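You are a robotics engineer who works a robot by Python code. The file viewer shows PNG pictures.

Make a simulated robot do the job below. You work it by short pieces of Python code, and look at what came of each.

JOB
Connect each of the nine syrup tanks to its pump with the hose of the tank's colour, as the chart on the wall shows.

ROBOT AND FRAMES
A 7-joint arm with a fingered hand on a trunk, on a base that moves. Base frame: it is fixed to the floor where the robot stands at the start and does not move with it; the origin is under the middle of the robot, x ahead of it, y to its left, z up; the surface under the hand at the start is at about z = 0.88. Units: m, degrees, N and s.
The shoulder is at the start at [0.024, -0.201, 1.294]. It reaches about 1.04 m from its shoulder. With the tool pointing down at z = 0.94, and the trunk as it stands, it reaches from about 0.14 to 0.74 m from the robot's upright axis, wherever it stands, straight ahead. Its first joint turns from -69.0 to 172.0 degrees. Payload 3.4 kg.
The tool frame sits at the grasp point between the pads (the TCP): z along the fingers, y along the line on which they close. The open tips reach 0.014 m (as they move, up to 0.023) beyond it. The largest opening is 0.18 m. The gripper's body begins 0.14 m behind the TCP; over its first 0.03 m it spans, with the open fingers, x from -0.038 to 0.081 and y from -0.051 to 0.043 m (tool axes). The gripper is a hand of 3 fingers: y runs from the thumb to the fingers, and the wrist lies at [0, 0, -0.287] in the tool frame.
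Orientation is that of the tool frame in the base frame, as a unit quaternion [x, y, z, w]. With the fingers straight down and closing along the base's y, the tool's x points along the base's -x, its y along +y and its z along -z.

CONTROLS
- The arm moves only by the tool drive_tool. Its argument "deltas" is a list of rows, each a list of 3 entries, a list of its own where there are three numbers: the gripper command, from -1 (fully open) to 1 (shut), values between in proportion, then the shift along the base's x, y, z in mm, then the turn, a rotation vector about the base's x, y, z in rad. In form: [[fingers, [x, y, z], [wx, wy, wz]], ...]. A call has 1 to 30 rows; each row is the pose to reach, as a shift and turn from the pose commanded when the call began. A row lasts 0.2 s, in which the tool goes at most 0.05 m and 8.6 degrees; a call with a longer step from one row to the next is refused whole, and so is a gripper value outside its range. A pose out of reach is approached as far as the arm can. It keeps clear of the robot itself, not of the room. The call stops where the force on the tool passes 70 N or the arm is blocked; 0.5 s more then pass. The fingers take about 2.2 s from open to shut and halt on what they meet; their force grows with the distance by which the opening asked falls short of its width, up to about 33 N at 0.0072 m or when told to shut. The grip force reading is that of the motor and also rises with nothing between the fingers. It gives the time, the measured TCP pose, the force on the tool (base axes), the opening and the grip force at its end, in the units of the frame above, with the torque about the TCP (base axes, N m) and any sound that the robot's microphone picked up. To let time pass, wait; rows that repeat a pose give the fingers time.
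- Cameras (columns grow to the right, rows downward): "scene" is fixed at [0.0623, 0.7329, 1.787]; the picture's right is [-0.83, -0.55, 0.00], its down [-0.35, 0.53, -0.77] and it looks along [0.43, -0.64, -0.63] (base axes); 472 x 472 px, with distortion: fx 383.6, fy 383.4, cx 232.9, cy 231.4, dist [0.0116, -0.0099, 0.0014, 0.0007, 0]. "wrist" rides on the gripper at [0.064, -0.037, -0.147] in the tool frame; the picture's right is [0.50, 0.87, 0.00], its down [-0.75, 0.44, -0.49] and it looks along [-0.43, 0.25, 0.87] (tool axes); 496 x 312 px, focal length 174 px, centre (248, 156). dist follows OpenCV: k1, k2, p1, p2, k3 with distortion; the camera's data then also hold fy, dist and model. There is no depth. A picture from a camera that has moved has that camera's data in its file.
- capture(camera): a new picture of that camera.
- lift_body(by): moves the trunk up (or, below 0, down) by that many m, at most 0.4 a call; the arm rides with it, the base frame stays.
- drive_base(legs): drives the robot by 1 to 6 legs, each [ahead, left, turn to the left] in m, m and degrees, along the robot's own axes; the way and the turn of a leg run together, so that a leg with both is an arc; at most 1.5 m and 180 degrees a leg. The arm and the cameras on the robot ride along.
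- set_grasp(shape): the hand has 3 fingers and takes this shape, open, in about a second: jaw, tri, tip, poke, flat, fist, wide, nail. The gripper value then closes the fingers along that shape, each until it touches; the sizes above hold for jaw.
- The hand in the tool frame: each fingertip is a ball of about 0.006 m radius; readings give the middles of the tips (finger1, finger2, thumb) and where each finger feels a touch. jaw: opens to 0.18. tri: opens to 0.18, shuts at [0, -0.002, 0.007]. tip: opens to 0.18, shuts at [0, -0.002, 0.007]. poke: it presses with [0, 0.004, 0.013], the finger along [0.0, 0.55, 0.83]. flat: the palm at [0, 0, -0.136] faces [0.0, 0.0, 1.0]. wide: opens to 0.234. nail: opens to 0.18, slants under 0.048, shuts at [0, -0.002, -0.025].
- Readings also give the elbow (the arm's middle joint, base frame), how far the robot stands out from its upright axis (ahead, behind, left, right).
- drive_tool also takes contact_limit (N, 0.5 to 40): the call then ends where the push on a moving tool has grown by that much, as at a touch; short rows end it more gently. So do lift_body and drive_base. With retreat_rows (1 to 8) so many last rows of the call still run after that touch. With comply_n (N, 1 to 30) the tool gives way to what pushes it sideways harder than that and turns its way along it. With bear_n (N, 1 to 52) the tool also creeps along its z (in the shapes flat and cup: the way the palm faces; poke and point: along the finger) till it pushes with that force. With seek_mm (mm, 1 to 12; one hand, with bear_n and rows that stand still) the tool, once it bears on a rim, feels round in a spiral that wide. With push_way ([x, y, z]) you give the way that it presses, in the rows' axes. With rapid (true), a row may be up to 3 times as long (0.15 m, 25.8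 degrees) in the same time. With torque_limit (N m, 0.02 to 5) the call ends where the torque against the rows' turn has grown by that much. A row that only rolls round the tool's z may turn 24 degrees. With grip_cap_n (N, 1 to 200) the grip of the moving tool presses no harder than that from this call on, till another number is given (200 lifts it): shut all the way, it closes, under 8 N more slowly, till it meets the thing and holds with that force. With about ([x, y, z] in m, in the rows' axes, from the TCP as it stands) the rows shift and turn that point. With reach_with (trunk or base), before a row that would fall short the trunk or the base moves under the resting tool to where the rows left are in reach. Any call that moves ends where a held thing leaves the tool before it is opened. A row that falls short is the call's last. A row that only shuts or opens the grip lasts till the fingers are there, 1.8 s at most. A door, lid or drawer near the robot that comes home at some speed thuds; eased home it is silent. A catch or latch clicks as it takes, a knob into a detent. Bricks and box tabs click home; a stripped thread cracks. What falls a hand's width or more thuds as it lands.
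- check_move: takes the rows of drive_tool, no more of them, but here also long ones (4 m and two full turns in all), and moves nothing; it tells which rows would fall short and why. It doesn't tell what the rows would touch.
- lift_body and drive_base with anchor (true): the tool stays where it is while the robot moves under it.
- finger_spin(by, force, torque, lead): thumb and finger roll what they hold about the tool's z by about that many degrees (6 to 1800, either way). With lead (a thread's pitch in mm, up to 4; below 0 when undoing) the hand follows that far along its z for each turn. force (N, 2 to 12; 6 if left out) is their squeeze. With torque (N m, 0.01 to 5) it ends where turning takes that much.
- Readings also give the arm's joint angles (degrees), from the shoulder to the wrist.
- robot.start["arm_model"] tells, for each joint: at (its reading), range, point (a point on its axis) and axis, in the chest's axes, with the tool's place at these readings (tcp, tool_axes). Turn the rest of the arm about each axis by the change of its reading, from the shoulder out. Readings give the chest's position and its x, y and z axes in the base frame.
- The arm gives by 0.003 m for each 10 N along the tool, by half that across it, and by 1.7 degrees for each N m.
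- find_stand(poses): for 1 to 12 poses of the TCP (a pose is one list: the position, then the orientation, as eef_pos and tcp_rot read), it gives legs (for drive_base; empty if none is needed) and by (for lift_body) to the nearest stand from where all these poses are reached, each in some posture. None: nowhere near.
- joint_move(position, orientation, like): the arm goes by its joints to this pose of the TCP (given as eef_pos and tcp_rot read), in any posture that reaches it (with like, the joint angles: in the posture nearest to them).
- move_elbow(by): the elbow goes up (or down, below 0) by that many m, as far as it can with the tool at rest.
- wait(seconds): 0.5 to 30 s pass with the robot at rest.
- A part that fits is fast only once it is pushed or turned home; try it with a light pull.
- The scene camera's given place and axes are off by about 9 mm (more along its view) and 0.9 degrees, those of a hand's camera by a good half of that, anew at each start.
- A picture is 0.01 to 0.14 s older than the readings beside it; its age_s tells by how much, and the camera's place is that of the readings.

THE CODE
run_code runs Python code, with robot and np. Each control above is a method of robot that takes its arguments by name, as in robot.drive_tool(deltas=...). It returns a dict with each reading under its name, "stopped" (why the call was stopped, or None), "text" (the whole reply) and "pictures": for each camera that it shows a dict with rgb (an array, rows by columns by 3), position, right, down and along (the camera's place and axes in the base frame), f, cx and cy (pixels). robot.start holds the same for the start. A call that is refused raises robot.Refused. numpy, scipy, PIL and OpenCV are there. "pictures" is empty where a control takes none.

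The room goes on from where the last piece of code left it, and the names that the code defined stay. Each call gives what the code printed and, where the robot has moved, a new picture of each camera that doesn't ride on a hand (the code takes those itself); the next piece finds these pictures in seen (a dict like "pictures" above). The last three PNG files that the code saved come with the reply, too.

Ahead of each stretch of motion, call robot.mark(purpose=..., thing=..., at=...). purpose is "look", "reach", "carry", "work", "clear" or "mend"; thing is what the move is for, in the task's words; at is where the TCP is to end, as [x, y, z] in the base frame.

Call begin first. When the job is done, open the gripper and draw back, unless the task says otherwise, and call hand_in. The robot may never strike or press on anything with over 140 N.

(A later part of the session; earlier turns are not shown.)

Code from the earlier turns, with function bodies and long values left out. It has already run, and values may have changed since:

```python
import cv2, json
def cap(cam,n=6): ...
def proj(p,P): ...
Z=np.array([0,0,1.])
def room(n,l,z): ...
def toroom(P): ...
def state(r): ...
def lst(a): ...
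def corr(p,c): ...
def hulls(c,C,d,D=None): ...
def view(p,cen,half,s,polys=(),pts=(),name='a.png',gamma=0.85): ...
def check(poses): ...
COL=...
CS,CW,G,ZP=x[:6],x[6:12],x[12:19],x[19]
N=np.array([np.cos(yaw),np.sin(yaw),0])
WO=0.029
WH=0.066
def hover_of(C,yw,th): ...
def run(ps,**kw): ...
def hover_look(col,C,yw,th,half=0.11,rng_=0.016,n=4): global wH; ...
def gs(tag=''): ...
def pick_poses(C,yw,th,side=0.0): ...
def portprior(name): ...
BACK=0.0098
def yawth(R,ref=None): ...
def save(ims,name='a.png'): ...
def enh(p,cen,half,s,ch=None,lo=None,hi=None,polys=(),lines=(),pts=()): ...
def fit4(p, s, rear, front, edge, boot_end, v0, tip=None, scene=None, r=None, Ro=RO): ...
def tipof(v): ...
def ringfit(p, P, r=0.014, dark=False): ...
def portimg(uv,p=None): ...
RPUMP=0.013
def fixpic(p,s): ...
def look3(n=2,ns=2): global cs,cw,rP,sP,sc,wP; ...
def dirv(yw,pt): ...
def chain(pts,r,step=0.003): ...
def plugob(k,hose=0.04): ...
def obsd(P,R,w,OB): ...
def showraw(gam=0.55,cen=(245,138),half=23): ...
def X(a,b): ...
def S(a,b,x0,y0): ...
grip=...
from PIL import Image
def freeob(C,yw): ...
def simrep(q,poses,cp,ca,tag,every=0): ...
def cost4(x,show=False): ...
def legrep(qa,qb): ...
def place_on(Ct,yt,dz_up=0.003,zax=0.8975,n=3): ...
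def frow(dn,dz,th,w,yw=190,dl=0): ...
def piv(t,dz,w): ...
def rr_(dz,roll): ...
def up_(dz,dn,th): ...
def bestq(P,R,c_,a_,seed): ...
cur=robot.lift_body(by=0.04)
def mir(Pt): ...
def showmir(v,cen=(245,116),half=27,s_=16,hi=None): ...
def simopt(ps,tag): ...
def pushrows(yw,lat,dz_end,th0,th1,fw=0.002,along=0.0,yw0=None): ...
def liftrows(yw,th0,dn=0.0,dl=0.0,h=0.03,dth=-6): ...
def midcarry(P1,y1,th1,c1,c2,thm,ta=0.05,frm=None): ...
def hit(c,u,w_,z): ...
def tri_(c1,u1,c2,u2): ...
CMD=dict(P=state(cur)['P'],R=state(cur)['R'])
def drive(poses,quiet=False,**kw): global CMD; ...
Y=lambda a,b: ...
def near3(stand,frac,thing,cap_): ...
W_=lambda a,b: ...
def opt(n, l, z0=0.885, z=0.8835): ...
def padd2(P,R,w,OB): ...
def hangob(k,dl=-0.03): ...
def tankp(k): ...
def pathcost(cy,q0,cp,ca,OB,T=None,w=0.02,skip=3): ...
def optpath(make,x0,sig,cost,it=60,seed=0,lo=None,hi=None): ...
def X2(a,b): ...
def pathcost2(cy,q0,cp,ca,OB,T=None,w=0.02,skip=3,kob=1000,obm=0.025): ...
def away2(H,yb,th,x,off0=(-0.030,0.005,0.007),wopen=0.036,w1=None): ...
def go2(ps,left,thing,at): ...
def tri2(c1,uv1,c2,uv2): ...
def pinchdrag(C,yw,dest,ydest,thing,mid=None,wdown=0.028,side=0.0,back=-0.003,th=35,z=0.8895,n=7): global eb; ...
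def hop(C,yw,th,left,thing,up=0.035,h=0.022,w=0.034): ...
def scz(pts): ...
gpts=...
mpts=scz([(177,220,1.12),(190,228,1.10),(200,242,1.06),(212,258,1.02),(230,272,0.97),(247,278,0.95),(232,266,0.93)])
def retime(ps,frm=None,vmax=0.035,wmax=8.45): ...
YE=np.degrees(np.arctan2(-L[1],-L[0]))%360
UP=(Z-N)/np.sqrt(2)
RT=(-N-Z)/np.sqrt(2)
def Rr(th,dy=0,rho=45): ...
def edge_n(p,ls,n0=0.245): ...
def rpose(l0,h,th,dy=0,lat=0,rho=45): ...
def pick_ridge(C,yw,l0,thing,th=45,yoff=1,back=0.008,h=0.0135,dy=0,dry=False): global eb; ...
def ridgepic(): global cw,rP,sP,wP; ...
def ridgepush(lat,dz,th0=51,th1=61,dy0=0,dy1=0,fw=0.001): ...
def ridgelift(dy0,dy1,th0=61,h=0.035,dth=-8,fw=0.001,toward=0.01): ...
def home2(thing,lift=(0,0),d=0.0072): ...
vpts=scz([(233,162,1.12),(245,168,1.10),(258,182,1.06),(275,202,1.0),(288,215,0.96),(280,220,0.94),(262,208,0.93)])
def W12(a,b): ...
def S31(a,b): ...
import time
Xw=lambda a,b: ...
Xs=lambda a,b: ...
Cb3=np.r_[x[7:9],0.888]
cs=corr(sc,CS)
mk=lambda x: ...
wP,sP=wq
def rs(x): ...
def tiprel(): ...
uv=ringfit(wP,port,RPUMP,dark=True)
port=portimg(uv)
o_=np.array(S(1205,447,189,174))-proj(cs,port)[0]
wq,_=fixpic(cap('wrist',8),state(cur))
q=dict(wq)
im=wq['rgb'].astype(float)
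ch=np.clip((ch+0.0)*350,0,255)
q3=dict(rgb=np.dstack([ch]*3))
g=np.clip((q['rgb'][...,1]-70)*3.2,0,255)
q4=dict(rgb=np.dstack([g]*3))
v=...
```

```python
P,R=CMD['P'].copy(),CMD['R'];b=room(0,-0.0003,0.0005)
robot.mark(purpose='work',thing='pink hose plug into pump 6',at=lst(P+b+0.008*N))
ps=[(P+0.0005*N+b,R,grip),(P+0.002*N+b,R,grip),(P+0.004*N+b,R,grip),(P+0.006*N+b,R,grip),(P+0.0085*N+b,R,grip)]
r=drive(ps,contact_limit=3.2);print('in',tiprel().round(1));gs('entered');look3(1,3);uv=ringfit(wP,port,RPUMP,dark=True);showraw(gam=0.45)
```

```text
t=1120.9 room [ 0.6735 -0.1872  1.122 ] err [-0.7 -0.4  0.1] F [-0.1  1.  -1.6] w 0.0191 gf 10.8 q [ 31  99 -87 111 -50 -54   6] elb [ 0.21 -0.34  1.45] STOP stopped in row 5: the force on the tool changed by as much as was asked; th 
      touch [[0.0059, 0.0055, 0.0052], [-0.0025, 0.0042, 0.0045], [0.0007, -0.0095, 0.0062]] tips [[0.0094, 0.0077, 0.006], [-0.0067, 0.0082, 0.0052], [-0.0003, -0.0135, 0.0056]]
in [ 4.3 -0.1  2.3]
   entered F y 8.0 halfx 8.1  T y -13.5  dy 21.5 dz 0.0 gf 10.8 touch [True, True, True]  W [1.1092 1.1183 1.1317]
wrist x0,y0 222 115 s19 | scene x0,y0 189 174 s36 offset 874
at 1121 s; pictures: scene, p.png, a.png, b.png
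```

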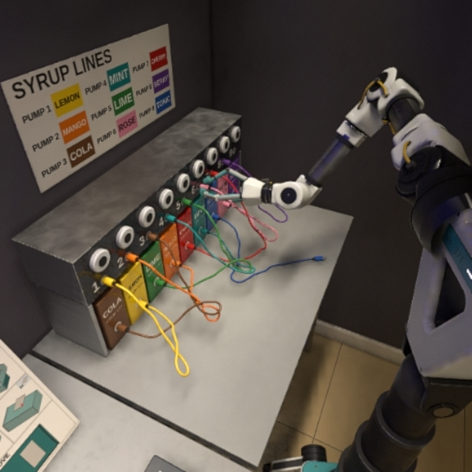

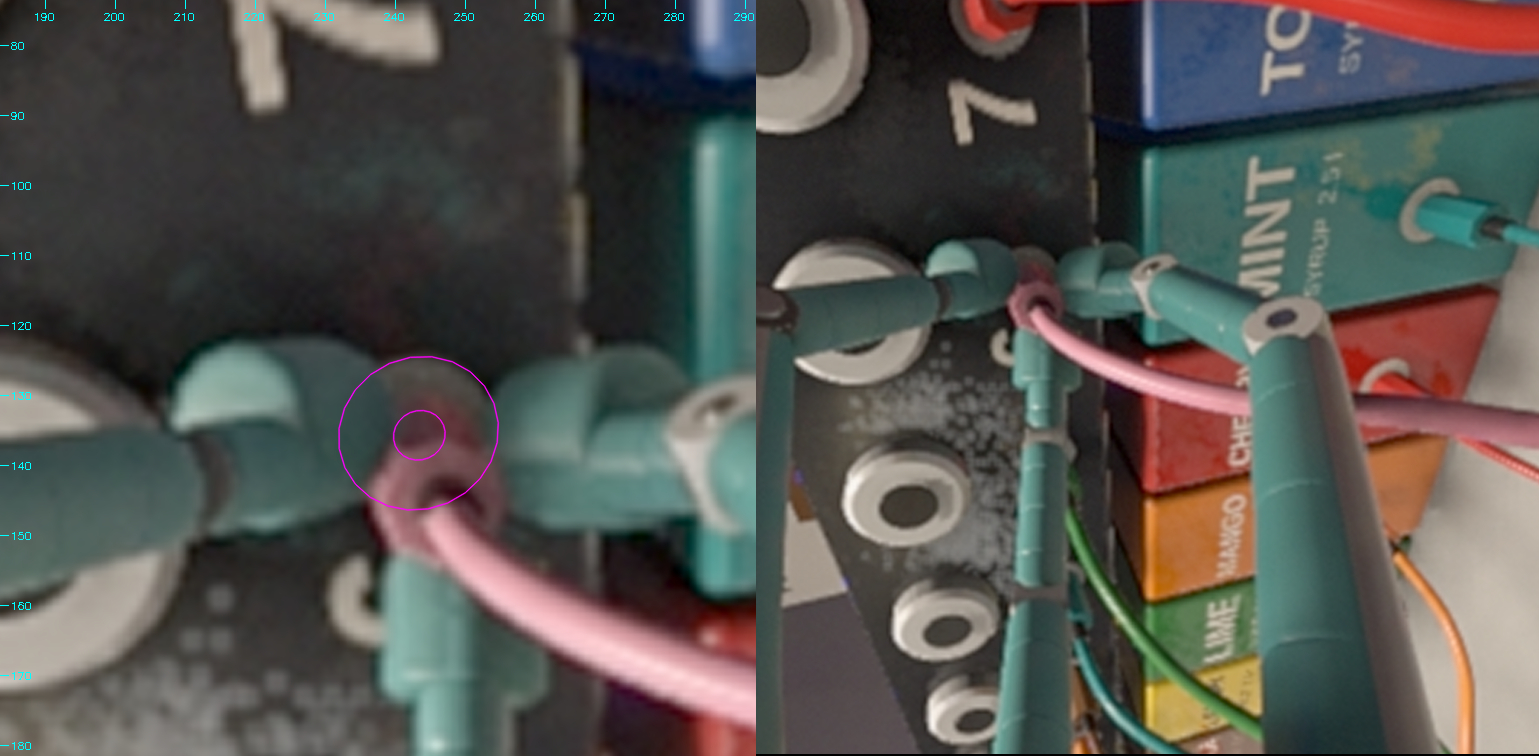

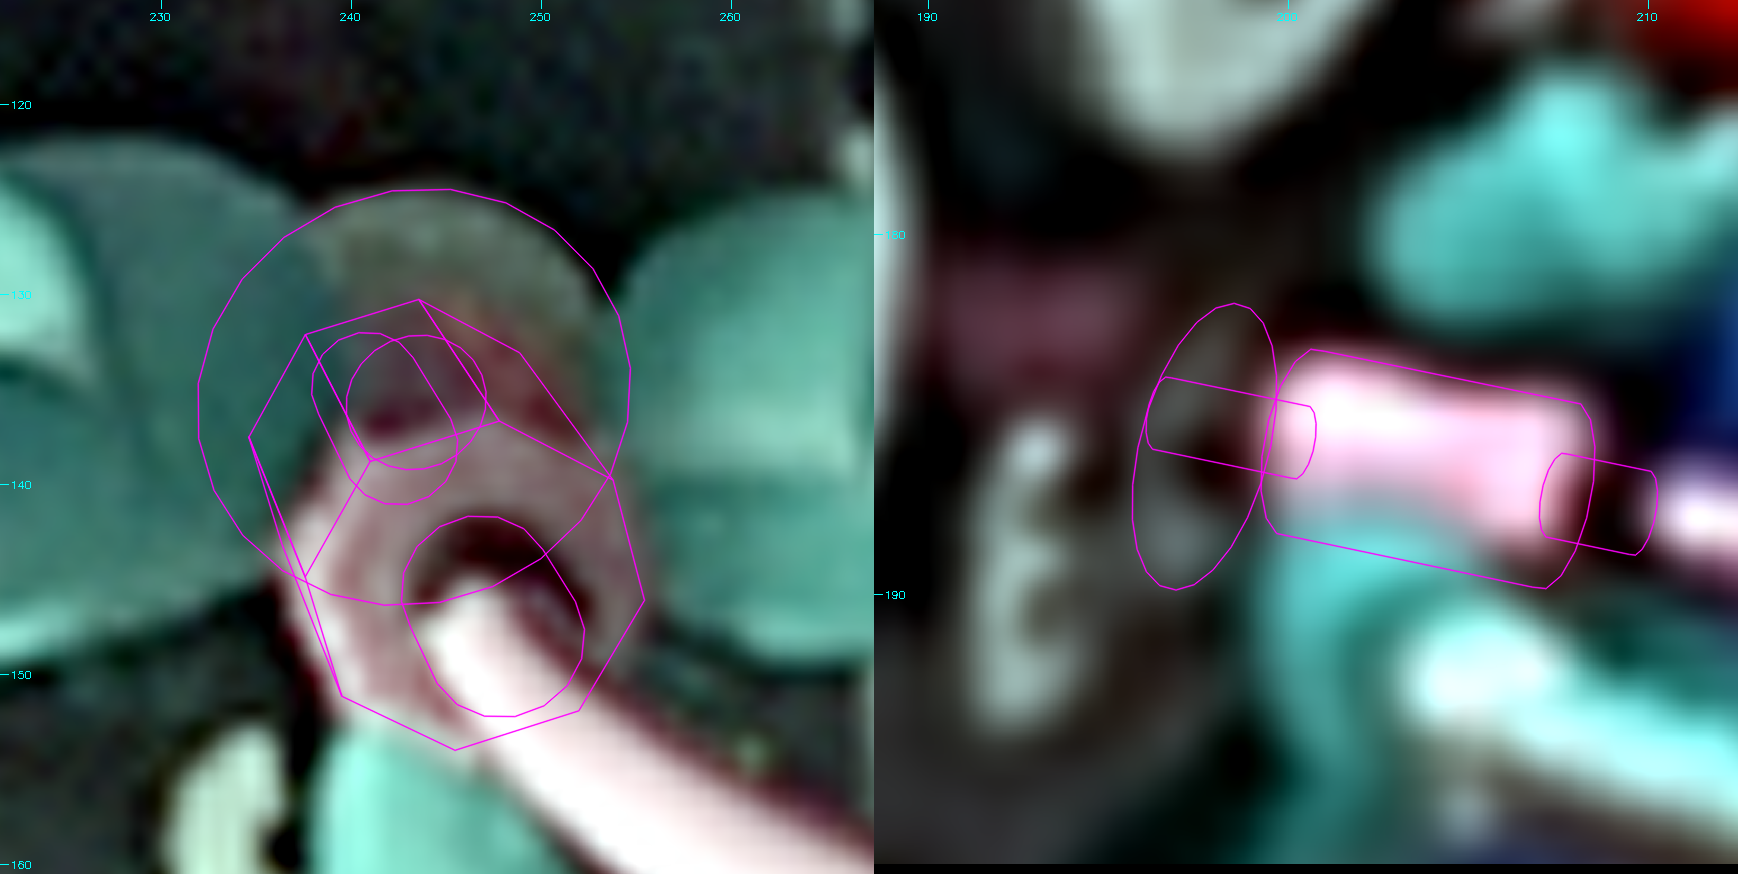

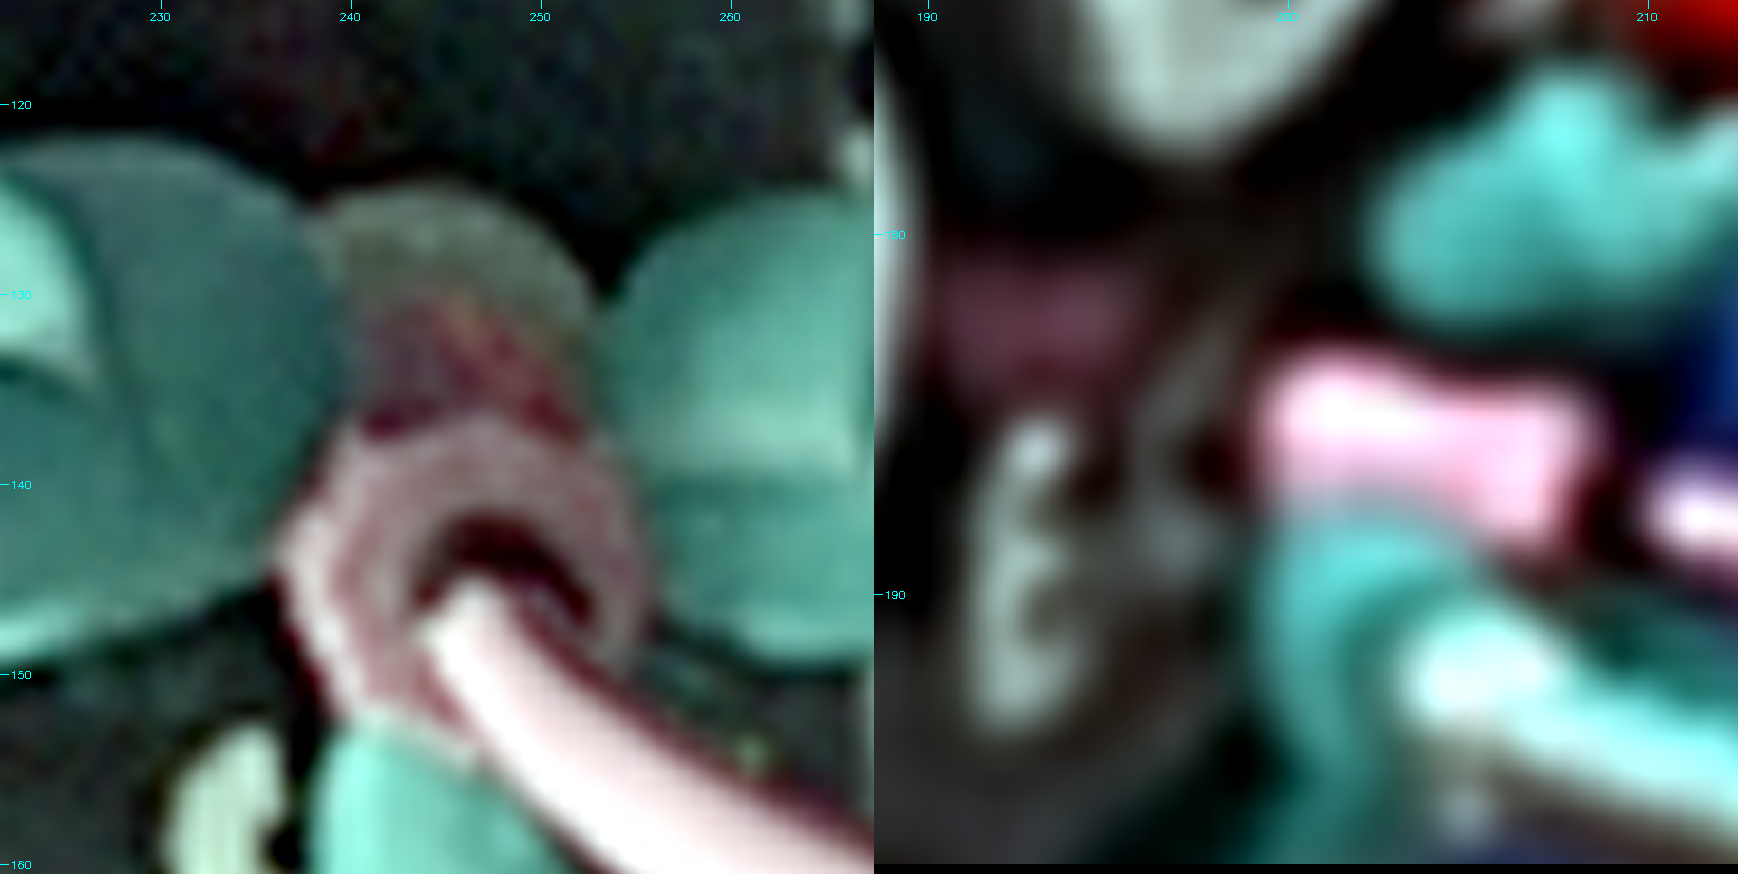

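```python
sn=home2('pink hose plug in pump 6',lift=(0.0006,-0.0009))
```

```text
clear [[0.0135, 0.0143], [0.0112, 0.013], [0.0082, 0.0115], [0.0052, 0.0098], [0.0022, 0.0083]]
t=1123.0 room [ 0.6866 -0.1846  1.1223] err [-8.6  1.7  1.3] F [-17.    1.5  -0.4] w 0.0193 gf 19.5 q [ 32  97 -86 108 -49 -53   5] elb [ 0.21 -0.34  1.44]  HEARD snap
      touch [[0.0058, 0.0057, 0.0043], [-0.003, 0.0071, 0.0045], [-0.0005, -0.0093, 0.0053]] tips [[0.0094, 0.0077, 0.006], [-0.005, 0.009, 0.0055], [0.0007, -0.0122, 0.005]]
fingers went [13.1  2.6  0.3] snap
   pressed F y 8.3 halfx 7.2  T y -12.2  dy 20.6 dz -0.8 gf 19.5 touch [True, True, True]  W [1.1095 1.1169 1.1305]
pull: F [ 5.6  1.6 -0.2] went back mm 2.5 None None
   pulled F y 8.3 halfx 7.2  T y -13.5  dy 21.9 dz -0.2 gf 19.3 touch [True, True, True]  W [1.1086 1.1159 1.1307]
True
at 1124 s; pictures: scene, p.png, a.png
```

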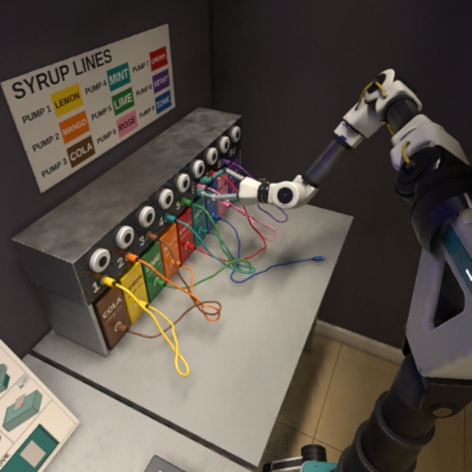

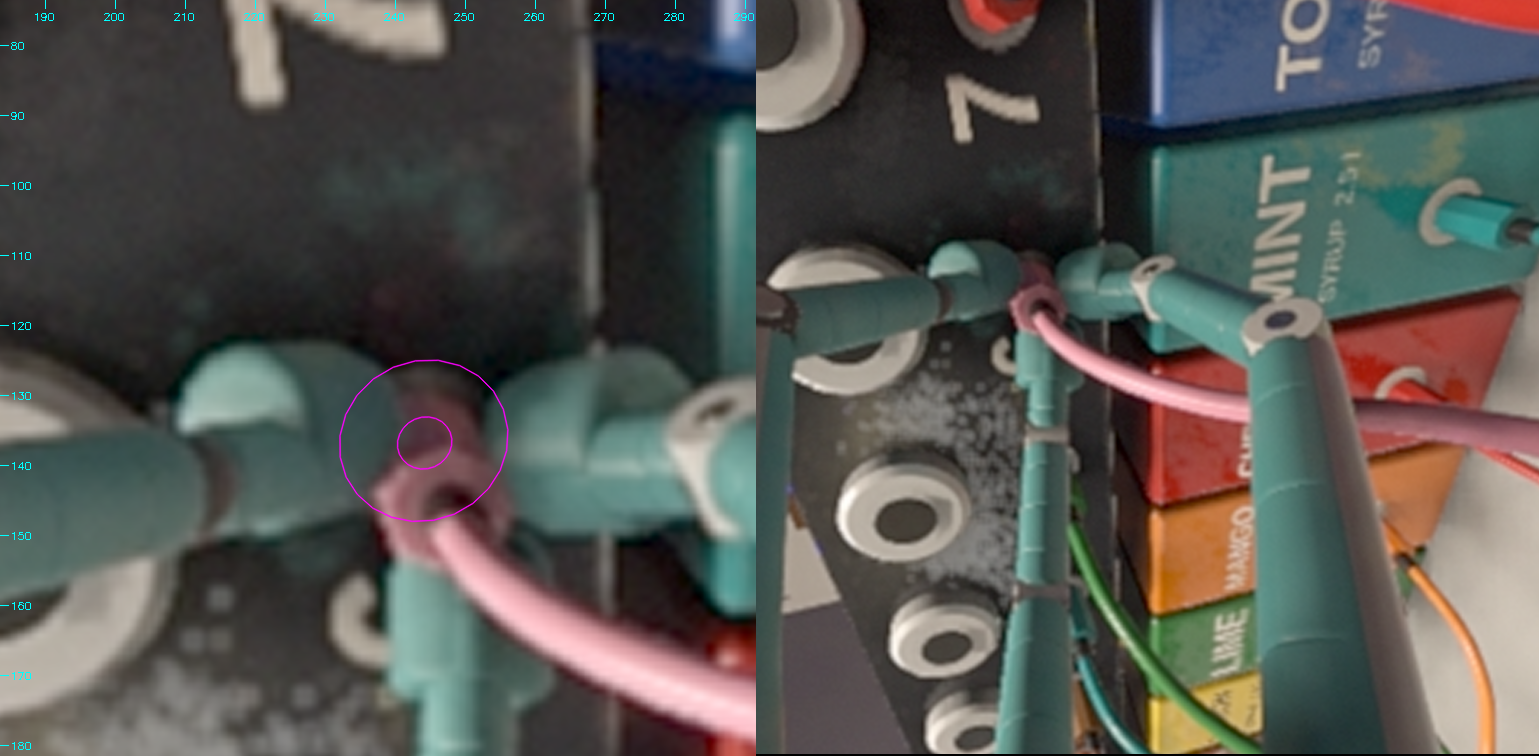

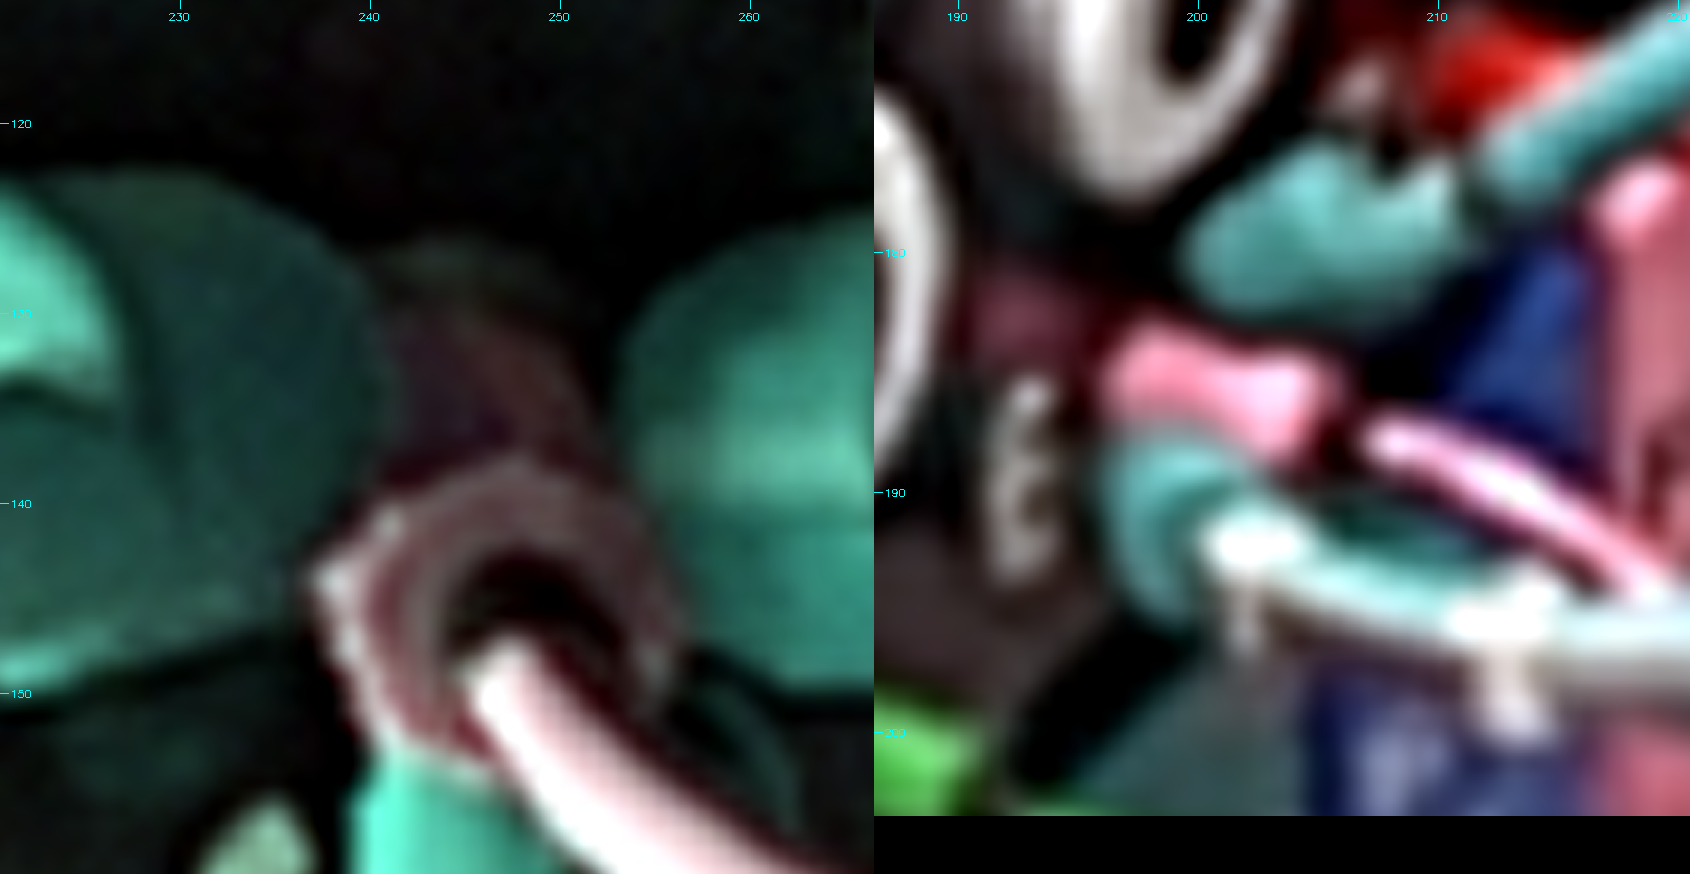

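```python
print(toroom(RT),toroom(UP),WH)
sc=cap('scene',4);cs=corr(sc,CS);q2=dict(sc);q2['rgb']=255*(sc['rgb']/255)**0.7
save([enh(q2,(262,225),75,7),enh(q2,(316,259),14,30,polys=[h+np.array([0.4,0.5]) for h in hulls(cs,Cb3,dirv(213.8,0))])],'a.png')
wq,_=fixpic(cap('wrist',2),state(cur));q=dict(wq);q['rgb']=255*(wq['rgb']/255)**0.7
Image.fromarray(np.clip(cv2.resize(q['rgb'],None,fx=3,fy=3,interpolation=cv2.INTER_CUBIC),0,255).astype(np.uint8)).save('b.png')
```

```text
[-0.7071  0.     -0.7071] [-0.7071  0.      0.7071] 0.066
at 1124 s; pictures: a.png, b.png
```

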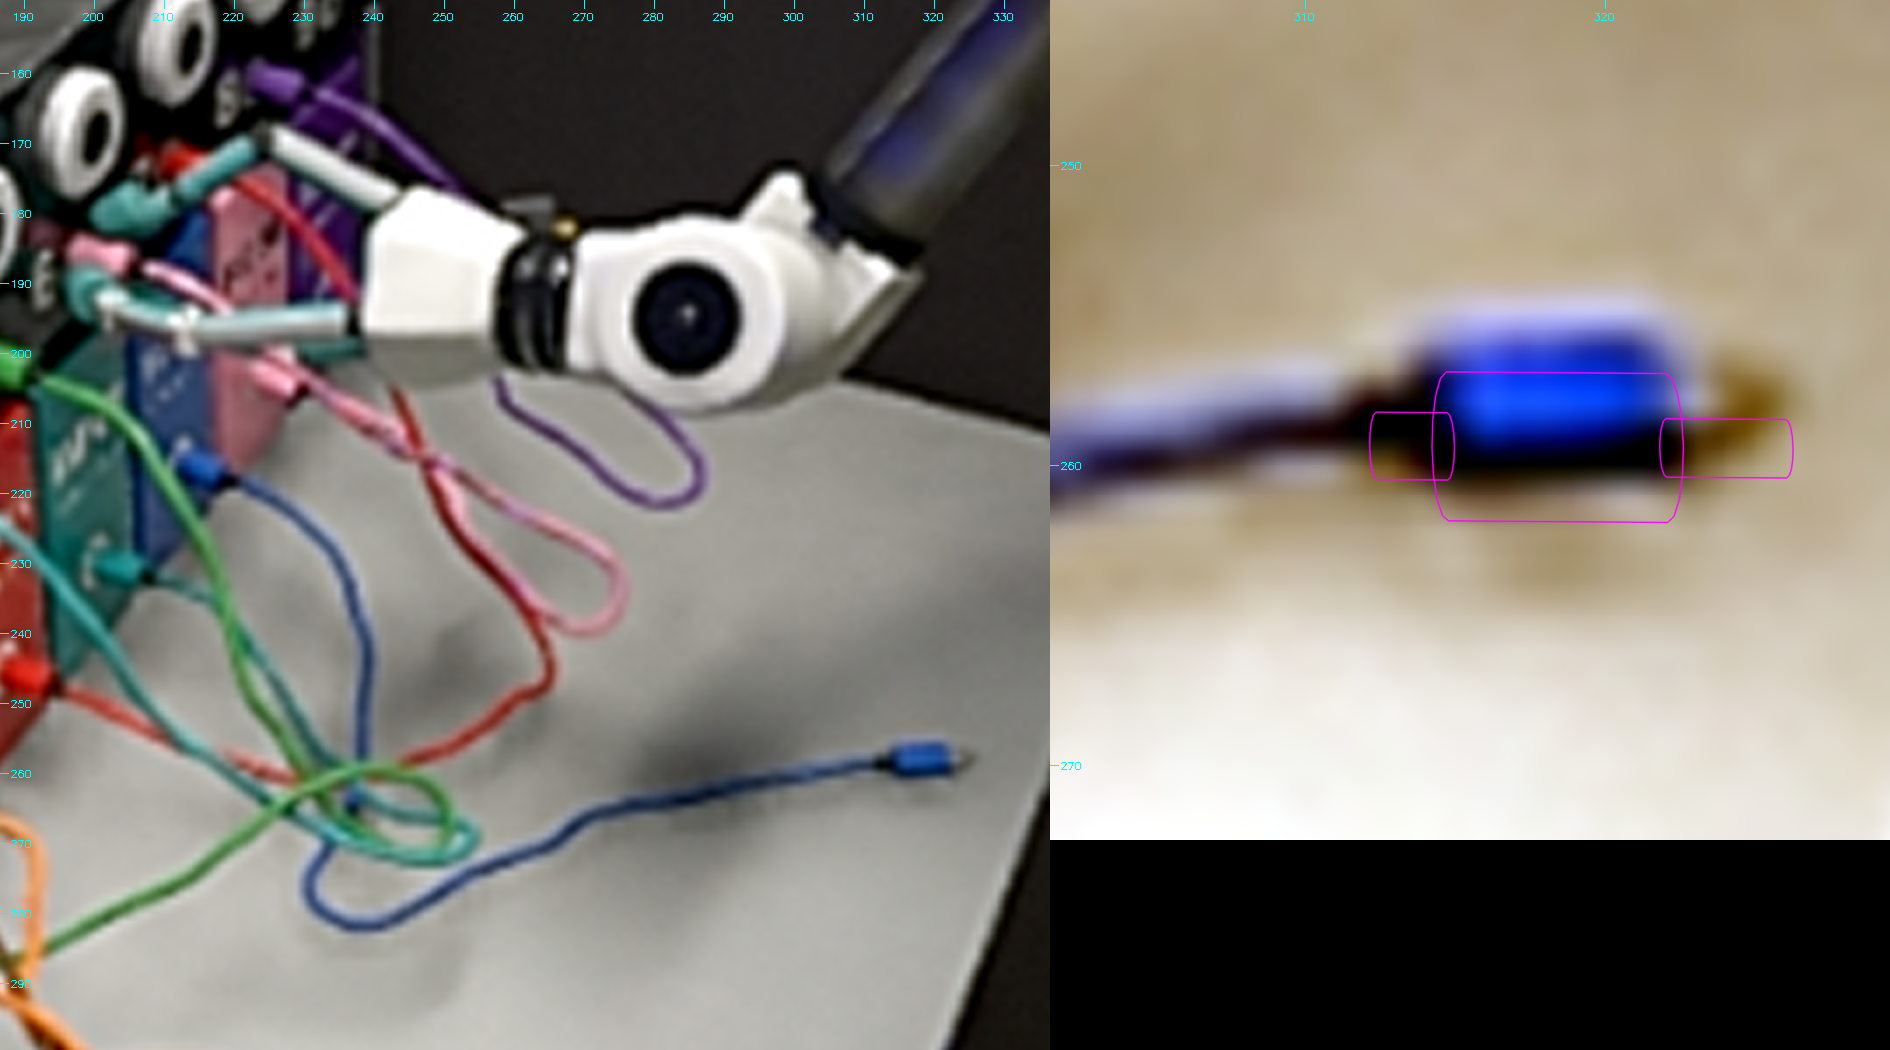

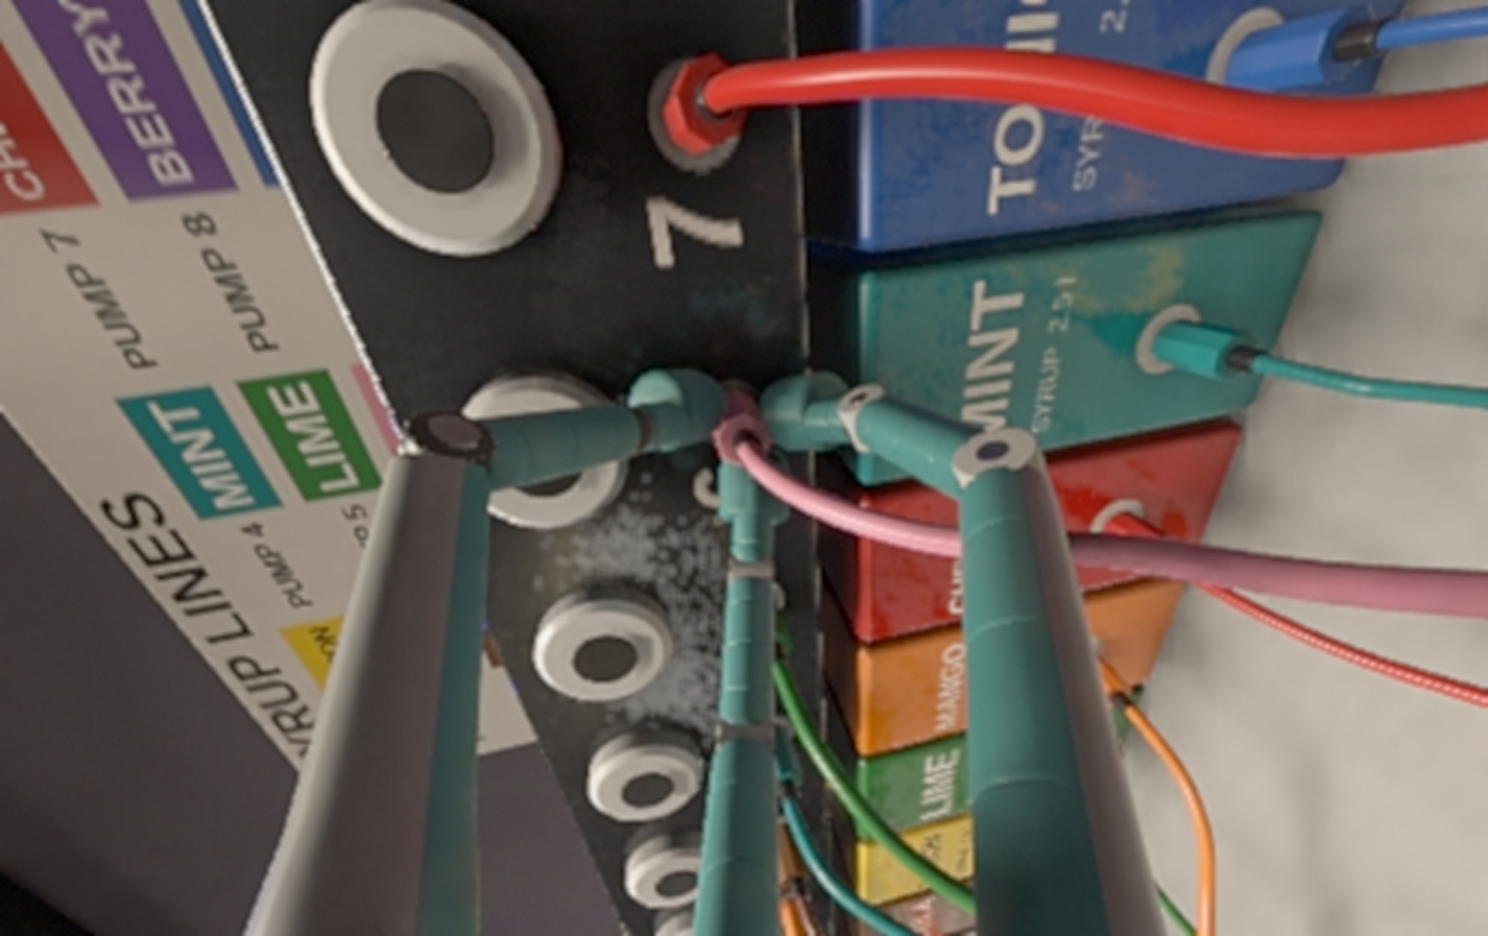

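```python
o_=np.array([-0.4,0.2])
ppts=scz([(207,187,1.118),(220,193,1.10),(243,213,1.045),(255,229,0.995),(268,240,0.96),(275,234,0.95),(262,222,0.94),(240,208,0.935)]);print(toroom(np.array(ppts)).round(3))
rpts2=scz([(218,173,1.12),(232,184,1.09),(243,206,1.04),(252,225,0.995),(265,243,0.95),(258,250,0.94),(245,258,0.935),(225,260,0.935),(200,250,0.94)]);print(toroom(np.array(rpts2)).round(3))
Cb=hit(cs,318.2-0.4,257.9-0.5,0.888);print(toroom(Cb).round(4));yb=217
OBh=np.vstack([plugob(k,0.02) for k in(4,5,7,8)]+[chain(list(p),0.005,0.012) for p in(mpts,gpts,rpts2,vpts,ppts[2:])])
H,RH=hover_of(Cb,yb,45);print(toroom(H).round(3),obsd(H,RH,0.066,OBh),obsd(H-0.04*Z,RH,0.05,OBh))
s=state(cur)
mk=lambda x:away2(H,yb,45,x,off0=(-0.030,-0.005,0.007),w1=0.055)
t0=time.time()
ps,xx=optpath(mk,[-0.06,0,0.05,0.04,-0.02,0.14,55,42,0.28,0.62],[0.03,0.03,0.03,0.03,0.03,0.04,6,6,0.06,0.08],lambda p:pathcost2(p,s['q'],s['cp'],s['ca'],OBh,None,w=0.04,skip=5,obm=0.04,kob=600),it=70,lo=[-0.18,-0.1,-0.01,-0.08,-0.12,0.04,25,15,0.05,0.35],hi=[-0.02,0.1,0.15,0.12,0.1,0.26,80,65,0.45,0.9])
print(time.time()-t0)
ps2=ps[:1]+retime(ps[1:],frm=ps[0]);print(len(ps2),[round(obsd(P,R,0.04,OBh)*1e3) for P,R,g in ps2])
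print(check(ps2[:30]).split('\nfingertips')[0][:300]);simrep(s['q'],ps2,s['cp'],s['ca'],'away',every=3)
for P,R,g in ps2[::2]: print(toroom(P).round(3),np.round(yawth(R,300)))
```

```text
[[ 0.677 -0.197  1.118]
 [ 0.637 -0.209  1.1  ]
 [ 0.555 -0.21   1.045]
 [ 0.511 -0.209  0.995]
 [ 0.465 -0.214  0.96 ]
 [ 0.459 -0.265  0.95 ]
 [ 0.528 -0.319  0.94 ]
 [ 0.637 -0.369  0.935]]
[[ 0.683 -0.286  1.12 ]
 [ 0.632 -0.288  1.09 ]
 [ 0.574 -0.252  1.04 ]
 [ 0.528 -0.224  0.995]
 [ 0.472 -0.207  0.95 ]
 [ 0.484 -0.176  0.94 ]
 [ 0.509 -0.127  0.935]
 [ 0.563 -0.091  0.935]
 [ 0.655 -0.093  0.94 ]]
[ 0.3062 -0.2812  0.888 ]
[ 0.324 -0.271  0.94 ] 0.03661948403765216 0.012092861357826407
[-0.056, -0.06, 0.042, 0.03, -0.108, 0.138, 58.505, 38.198, 0.295, 0.558] 5.5 {'n': 28, 'err': np.float64(0.0), 'mg': 7, 'cl': array([0.04 , 0.026, 0.076, 0.308]), 'ob': np.float64(0.039), 'ez': np.float64(1.37), 'ln': np.float64(0.48), 'dT': 0, 'q': array([ 21.,  86., -62., 109.,  85., -97.,  17.]), 'iob': 27}
17.830018758773804
24 [21, 24, 31, 39, 46, 45, 43, 48, 57, 53, 57, 60, 68, 78, 84, 88, 84, 75, 69, 62, 50, 43, 40, 39]
every row is in reach
away end [ 16.  86. -56. 109.  85. -97.  17.] elb [ 0.25 -0.32  1.37] minmarg 7 maxerr 0.000 minelbz 1.37 maxstep 14
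[[ 31.  98. -86. 108. -51. -52.   7.]
 [ 27. 104. -85. 117. -44. -54.   1.]
 [ 24. 108. -73. 132.  -4. -64. -30.]
 [ 22. 103. -61. 137.  25. -88. -41.]
 [ 22. 106. -58. 136.  48. -89. -33.]
 [ 19. 106. -59. 133.  61. -88. -15.]
 [ 14.  99. -57. 125.  72. -91.   2.]
 [ 14.  89. -54. 113.  82. -96.  14.]]
[ 0.684 -0.186  1.121] [358.  78.]
[ 0.659 -0.191  1.127] [358.  78.]
[ 0.638 -0.206  1.135] [346.  68.]
[ 0.61  -0.227  1.138] [333.  59.]
[ 0.573 -0.25   1.134] [319.  53.]
[ 0.526 -0.275  1.121] [305.  50.]
[ 0.478 -0.295  1.1  ] [292.  42.]
[ 0.428 -0.309  1.072] [276.  38.]
[ 0.386 -0.313  1.039] [260.  38.]
[ 0.355 -0.307  1.003] [244.  40.]
[ 0.334 -0.29   0.967] [229.  42.]
[ 0.325 -0.274  0.943] [219.  45.]
at 1124 s; pictures: scene
```

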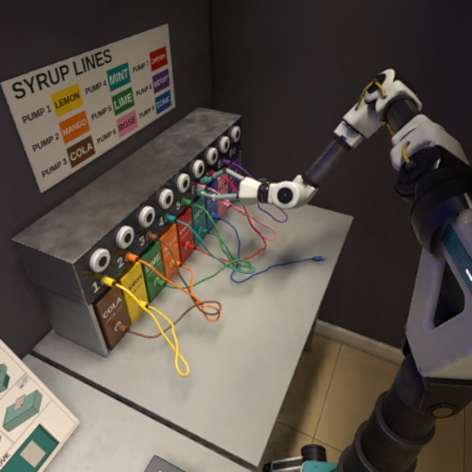

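```python
OBp=chain([portprior(6)+room(-0.033,-0.002,0)]+list(ppts[1:4]),0.003,0.006)
print([round(obsd(P,R,0.036,OBp)*1e3) for P,R,g in ps2[:12]])
for th in(36,40,45):
    P,R=pick_poses(Cb,yb,th);print(th,round(obsd(P,R,0.05,OBh),3),round(obsd(P,R,0.02,OBh),3))
print(WO,BACK)
```

```text
[-11, -9, -7, -5, 7, 17, 23, 31, 41, 48, 54, 62]
36 0.044 0.044
40 0.033 0.033
45 0.019 0.019
0.029 0.0098
at 1124 s; pictures: none, as the robot has not moved
```

```python
H,RH=hover_of(Cb,yb,42)
ps=away2(H,yb,42,xx,off0=(-0.030,-0.005,0.007),w1=0.055);print(pathcost2(ps,s['q'],s['cp'],s['ca'],OBh,None,w=0.04,skip=5,obm=0.04,kob=600))
ps2=ps[:1]+retime(ps[1:],frm=ps[0]);t=check(ps2[:30]);print(len(ps2),t.split('\nfingertips')[0][:200])
if 'every row' in t:
    robot.mark(purpose='clear',thing='pink hose plug in pump 6',at=lst(ps[3][0]))
    r=drive(ps2[:1],grip_cap_n=7.5)
    robot.mark(purpose='reach',thing='blue hose plug',at=lst(H))
    r=run(ps2[1:])
    a=hover_look('blue',Cb,yb,42)
```

```text
(np.float64(5.226750190859122), {'n': 28, 'err': np.float64(0.0), 'mg': 7, 'cl': array([0.04 , 0.026, 0.076, 0.308]), 'ob': np.float64(0.042), 'ez': np.float64(1.39), 'ln': np.float64(0.49), 'dT': 0, 'q': array([ 20.,  88., -62., 111.,  85., -92.,  17.]), 'iob': 5})
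23 every row is in reach
t=1124.6 room [ 0.6834 -0.1862  1.1206] err [-0.7  0.  -0.4] F [ 1.  -0.7 -0.3] w 0.0369 gf 0.0 q [ 31  98 -86 110 -50 -54   5] elb [ 0.22 -0.34  1.44]  
t=1129.7 room [ 0.3238 -0.2699  0.9402] err [-0.1  1.8  0.7] F [0.1 0.4 0.3] w 0.0533 gf 0.0 q [ 31  88 -72 112  86 -93  19] elb [ 0.25 -0.32  1.39]  
Traceback (most recent call last):
  File "code610", line 9, in <module>
    a=hover_look('blue',Cb,yb,42)
  File "code67", line 18, in hover_look
    wH=cap('wrist',n);a=fitplug(wH,col,*coarse(wH,col,C,yw,rng_));print(a[:3],toroom(a[0]));q=toroom(a[0])
                                        ~~~~~~^^^^^^^^^^^^^^^^^^
  File "code67", line 3, in coarse
    c=corr(p,CW);bg=np.array([0.02,0,-0.02]);u=chroma(COL[col])-bg;ul=np.linalg.norm(u);u/=ul
                                                      ~~~^^^^^
KeyError: 'blue'
at 1130 s; pictures: scene
```

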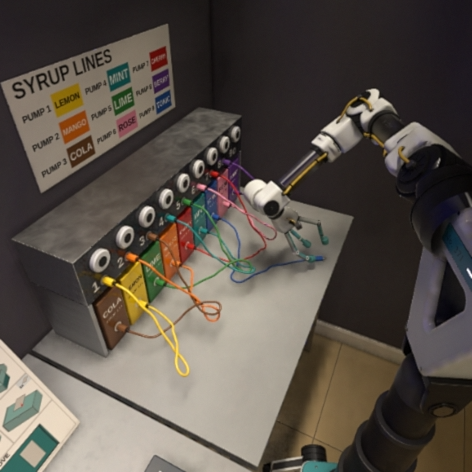

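```python
print(COL.keys())
a=hover_look('tonic',Cb,yb,42)
```

```text
dict_keys(['g', 'r', 'm', 'b', 'p', 'c', 'y', 'o', 'v'])
Traceback (most recent call last):
  File "code611", line 2, in <module>
    a=hover_look('tonic',Cb,yb,42)
  File "code67", line 18, in hover_look
    wH=cap('wrist',n);a=fitplug(wH,col,*coarse(wH,col,C,yw,rng_));print(a[:3],toroom(a[0]));q=toroom(a[0])
                                        ~~~~~~^^^^^^^^^^^^^^^^^^
  File "code67", line 3, in coarse
    c=corr(p,CW);bg=np.array([0.02,0,-0.02]);u=chroma(COL[col])-bg;ul=np.linalg.norm(u);u/=ul
                                                      ~~~^^^^^
KeyError: 'tonic'
at 1130 s; pictures: none, as the robot has not moved
```

```python
a=hover_look('b',Cb,yb,42)
```

```text
(array([ 0.3426, -0.2302,  0.8881]), np.float64(219.7728896784176), 45) [ 0.3036 -0.2796  0.8881]
at 1130 s; pictures: a.png
```

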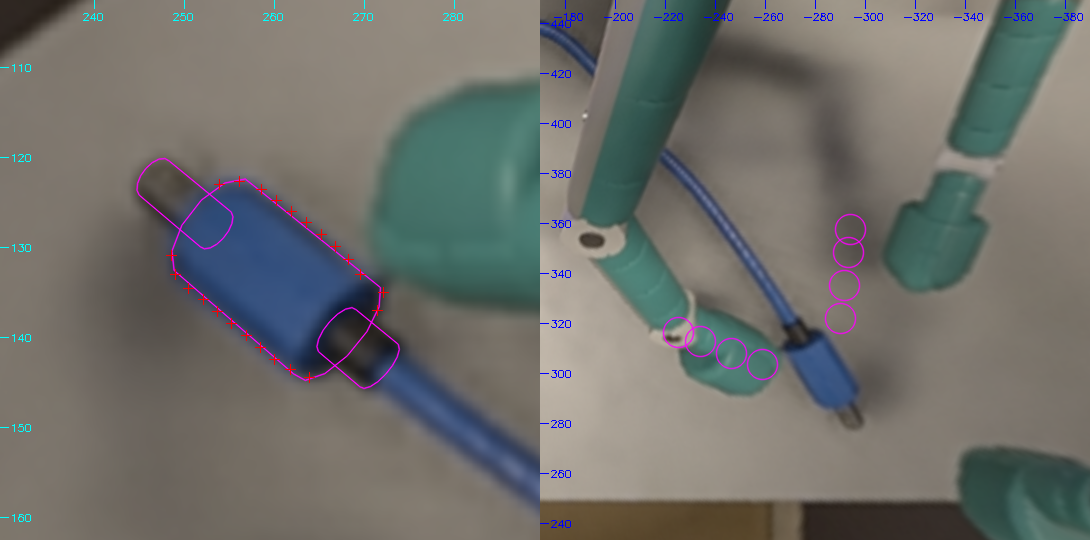

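```python
Cb,yb=a[0],a[1]
for l0 in(-0.40,-0.425):
    hp=pick_ridge(Cb,yb-1,l0,'blue hose plug',th=42,dry=True)
    print([round(obsd(P,R,0.02,OBh)*1e3) for P,R,g in hp]);print(toroom(hp[-1][0]).round(3))
print(YE)
```

```text
5 17 every row is in reach
ridge end [ -15.   81.  -92.  114.  -15. -100.   62.] elb [ 0.2  -0.34  1.33] minmarg 12 maxerr 0.000 minelbz 1.33 maxstep 11
[[  30.   88.  -72.  111.   85.  -92.   17.]
 [  28.   86.  -75.  110.   81.  -88.   17.]
 [  26.   89.  -76.  114.   76.  -86.   19.]
 [  13.   95.  -85.  131.   37.  -83.   39.]
 [  -5.   89.  -95.  126.   -3.  -93.   58.]
 [ -15.   81.  -93.  114.  -15. -100.   62.]]
table gap [ 4.  9. 13. 16. 18. 19. 19. 18. 18. 19. 18. 16. 13. 11. 11.]
[28, 31, 37, 52, 72, 89, 104, 120, 135, 148, 160, 172, 180, 186, 186, 185, 184]
[ 0.229 -0.399  0.896]
5 17 every row is in reach
ridge end [-16.  82. -93. 112. -15. -96.  64.] elb [ 0.2  -0.34  1.34] minmarg 13 maxerr 0.000 minelbz 1.34 maxstep 11
[[ 30.  88. -72. 111.  85. -92.  17.]
 [ 28.  86. -75. 110.  81. -88.  17.]
 [ 26.  89. -76. 114.  76. -86.  19.]
 [ 12.  96. -86. 130.  36. -81.  38.]
 [ -6.  90. -96. 124.  -4. -90.  59.]
 [-15.  82. -94. 112. -15. -96.  64.]]
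table gap [ 4.  9. 13. 16. 18. 19. 19. 18. 18. 19. 18. 16. 13. 11. 11.]
[28, 31, 37, 52, 72, 91, 107, 117, 129, 142, 154, 167, 178, 186, 185, 184, 184]
[ 0.229 -0.424  0.896]
278.7509388773137
at 1130 s; pictures: scene
```

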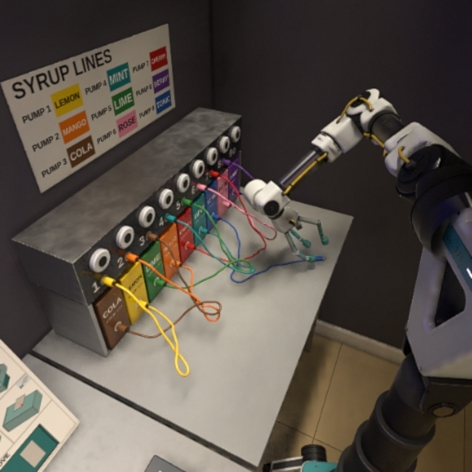

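```python
pick_ridge(Cb,yb-1,-0.41,'blue hose plug',th=42)
```

```text
5 17 every row is in reach
ridge end [-16.  81. -92. 113. -15. -98.  63.] elb [ 0.2  -0.34  1.34] minmarg 12 maxerr 0.000 minelbz 1.34 maxstep 11
[[ 30.  88. -72. 111.  85. -92.  17.]
 [ 28.  86. -75. 110.  81. -88.  17.]
 [ 26.  89. -76. 114.  76. -86.  19.]
 [ 13.  96. -85. 131.  37. -82.  38.]
 [ -5.  89. -95. 125.  -3. -92.  58.]
 [-15.  82. -93. 114. -15. -98.  63.]]
table gap [ 4.  9. 13. 16. 18. 19. 19. 18. 18. 19. 18. 16. 13. 11. 11.]
t=1132.4 room [ 0.3118 -0.2762  0.8952] err [2.7 1.4 3.2] F [0.7 0.3 5.9] w 0.0244 gf 7.3 q [ 27  85 -74 109  81 -89  18] elb [ 0.26 -0.31  1.37]  
      touch [[0.0089, 0.0048, 0.0059], [-0.0078, 0.005, 0.0058], [0.0017, -0.0134, 0.01]] tips [[0.0131, 0.0053, 0.0056], [-0.012, 0.0055, 0.0048], [-0.0003, -0.0154, 0.0052]]
   closed F y 5.4 halfx 12.6  T y -15.4  dy 20.8 dz 0.0 gf 7.3 touch [True, True, True]  W [0.8874 0.888  0.9018]
contact z [-0.4 -0.4  8.9]
t=1136.8 room [ 0.2288 -0.409   0.8963] err [-0.2  0.4  0.6] F [ 0.1  0.6 -0.3] w 0.0204 gf 7.6 q [  -5   82 -104  115  -13 -100   65] elb [ 0.21 -0.33  1.34]  
      touch [[0.0092, 0.0073, 0.0063], [-0.0069, 0.0078, 0.0064], [0.0005, -0.0082, 0.0101]] tips [[0.0128, 0.0068, 0.0062], [-0.0125, 0.0068, 0.0056], [-0.0001, -0.0117, 0.0062]]
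   at edge F y 6.8 halfx 12.7  T y -11.7  dy 18.5 dz 0.3 gf 7.6 touch [True, True, True]  W [0.8807 0.8989 0.9   ]
tips: along l [-0.4094 -0.4092 -0.4211] up [13.6 14.  28.1] right [ 12.5 -12.8  -0.2]
at 1137 s; pictures: scene, a.png
```

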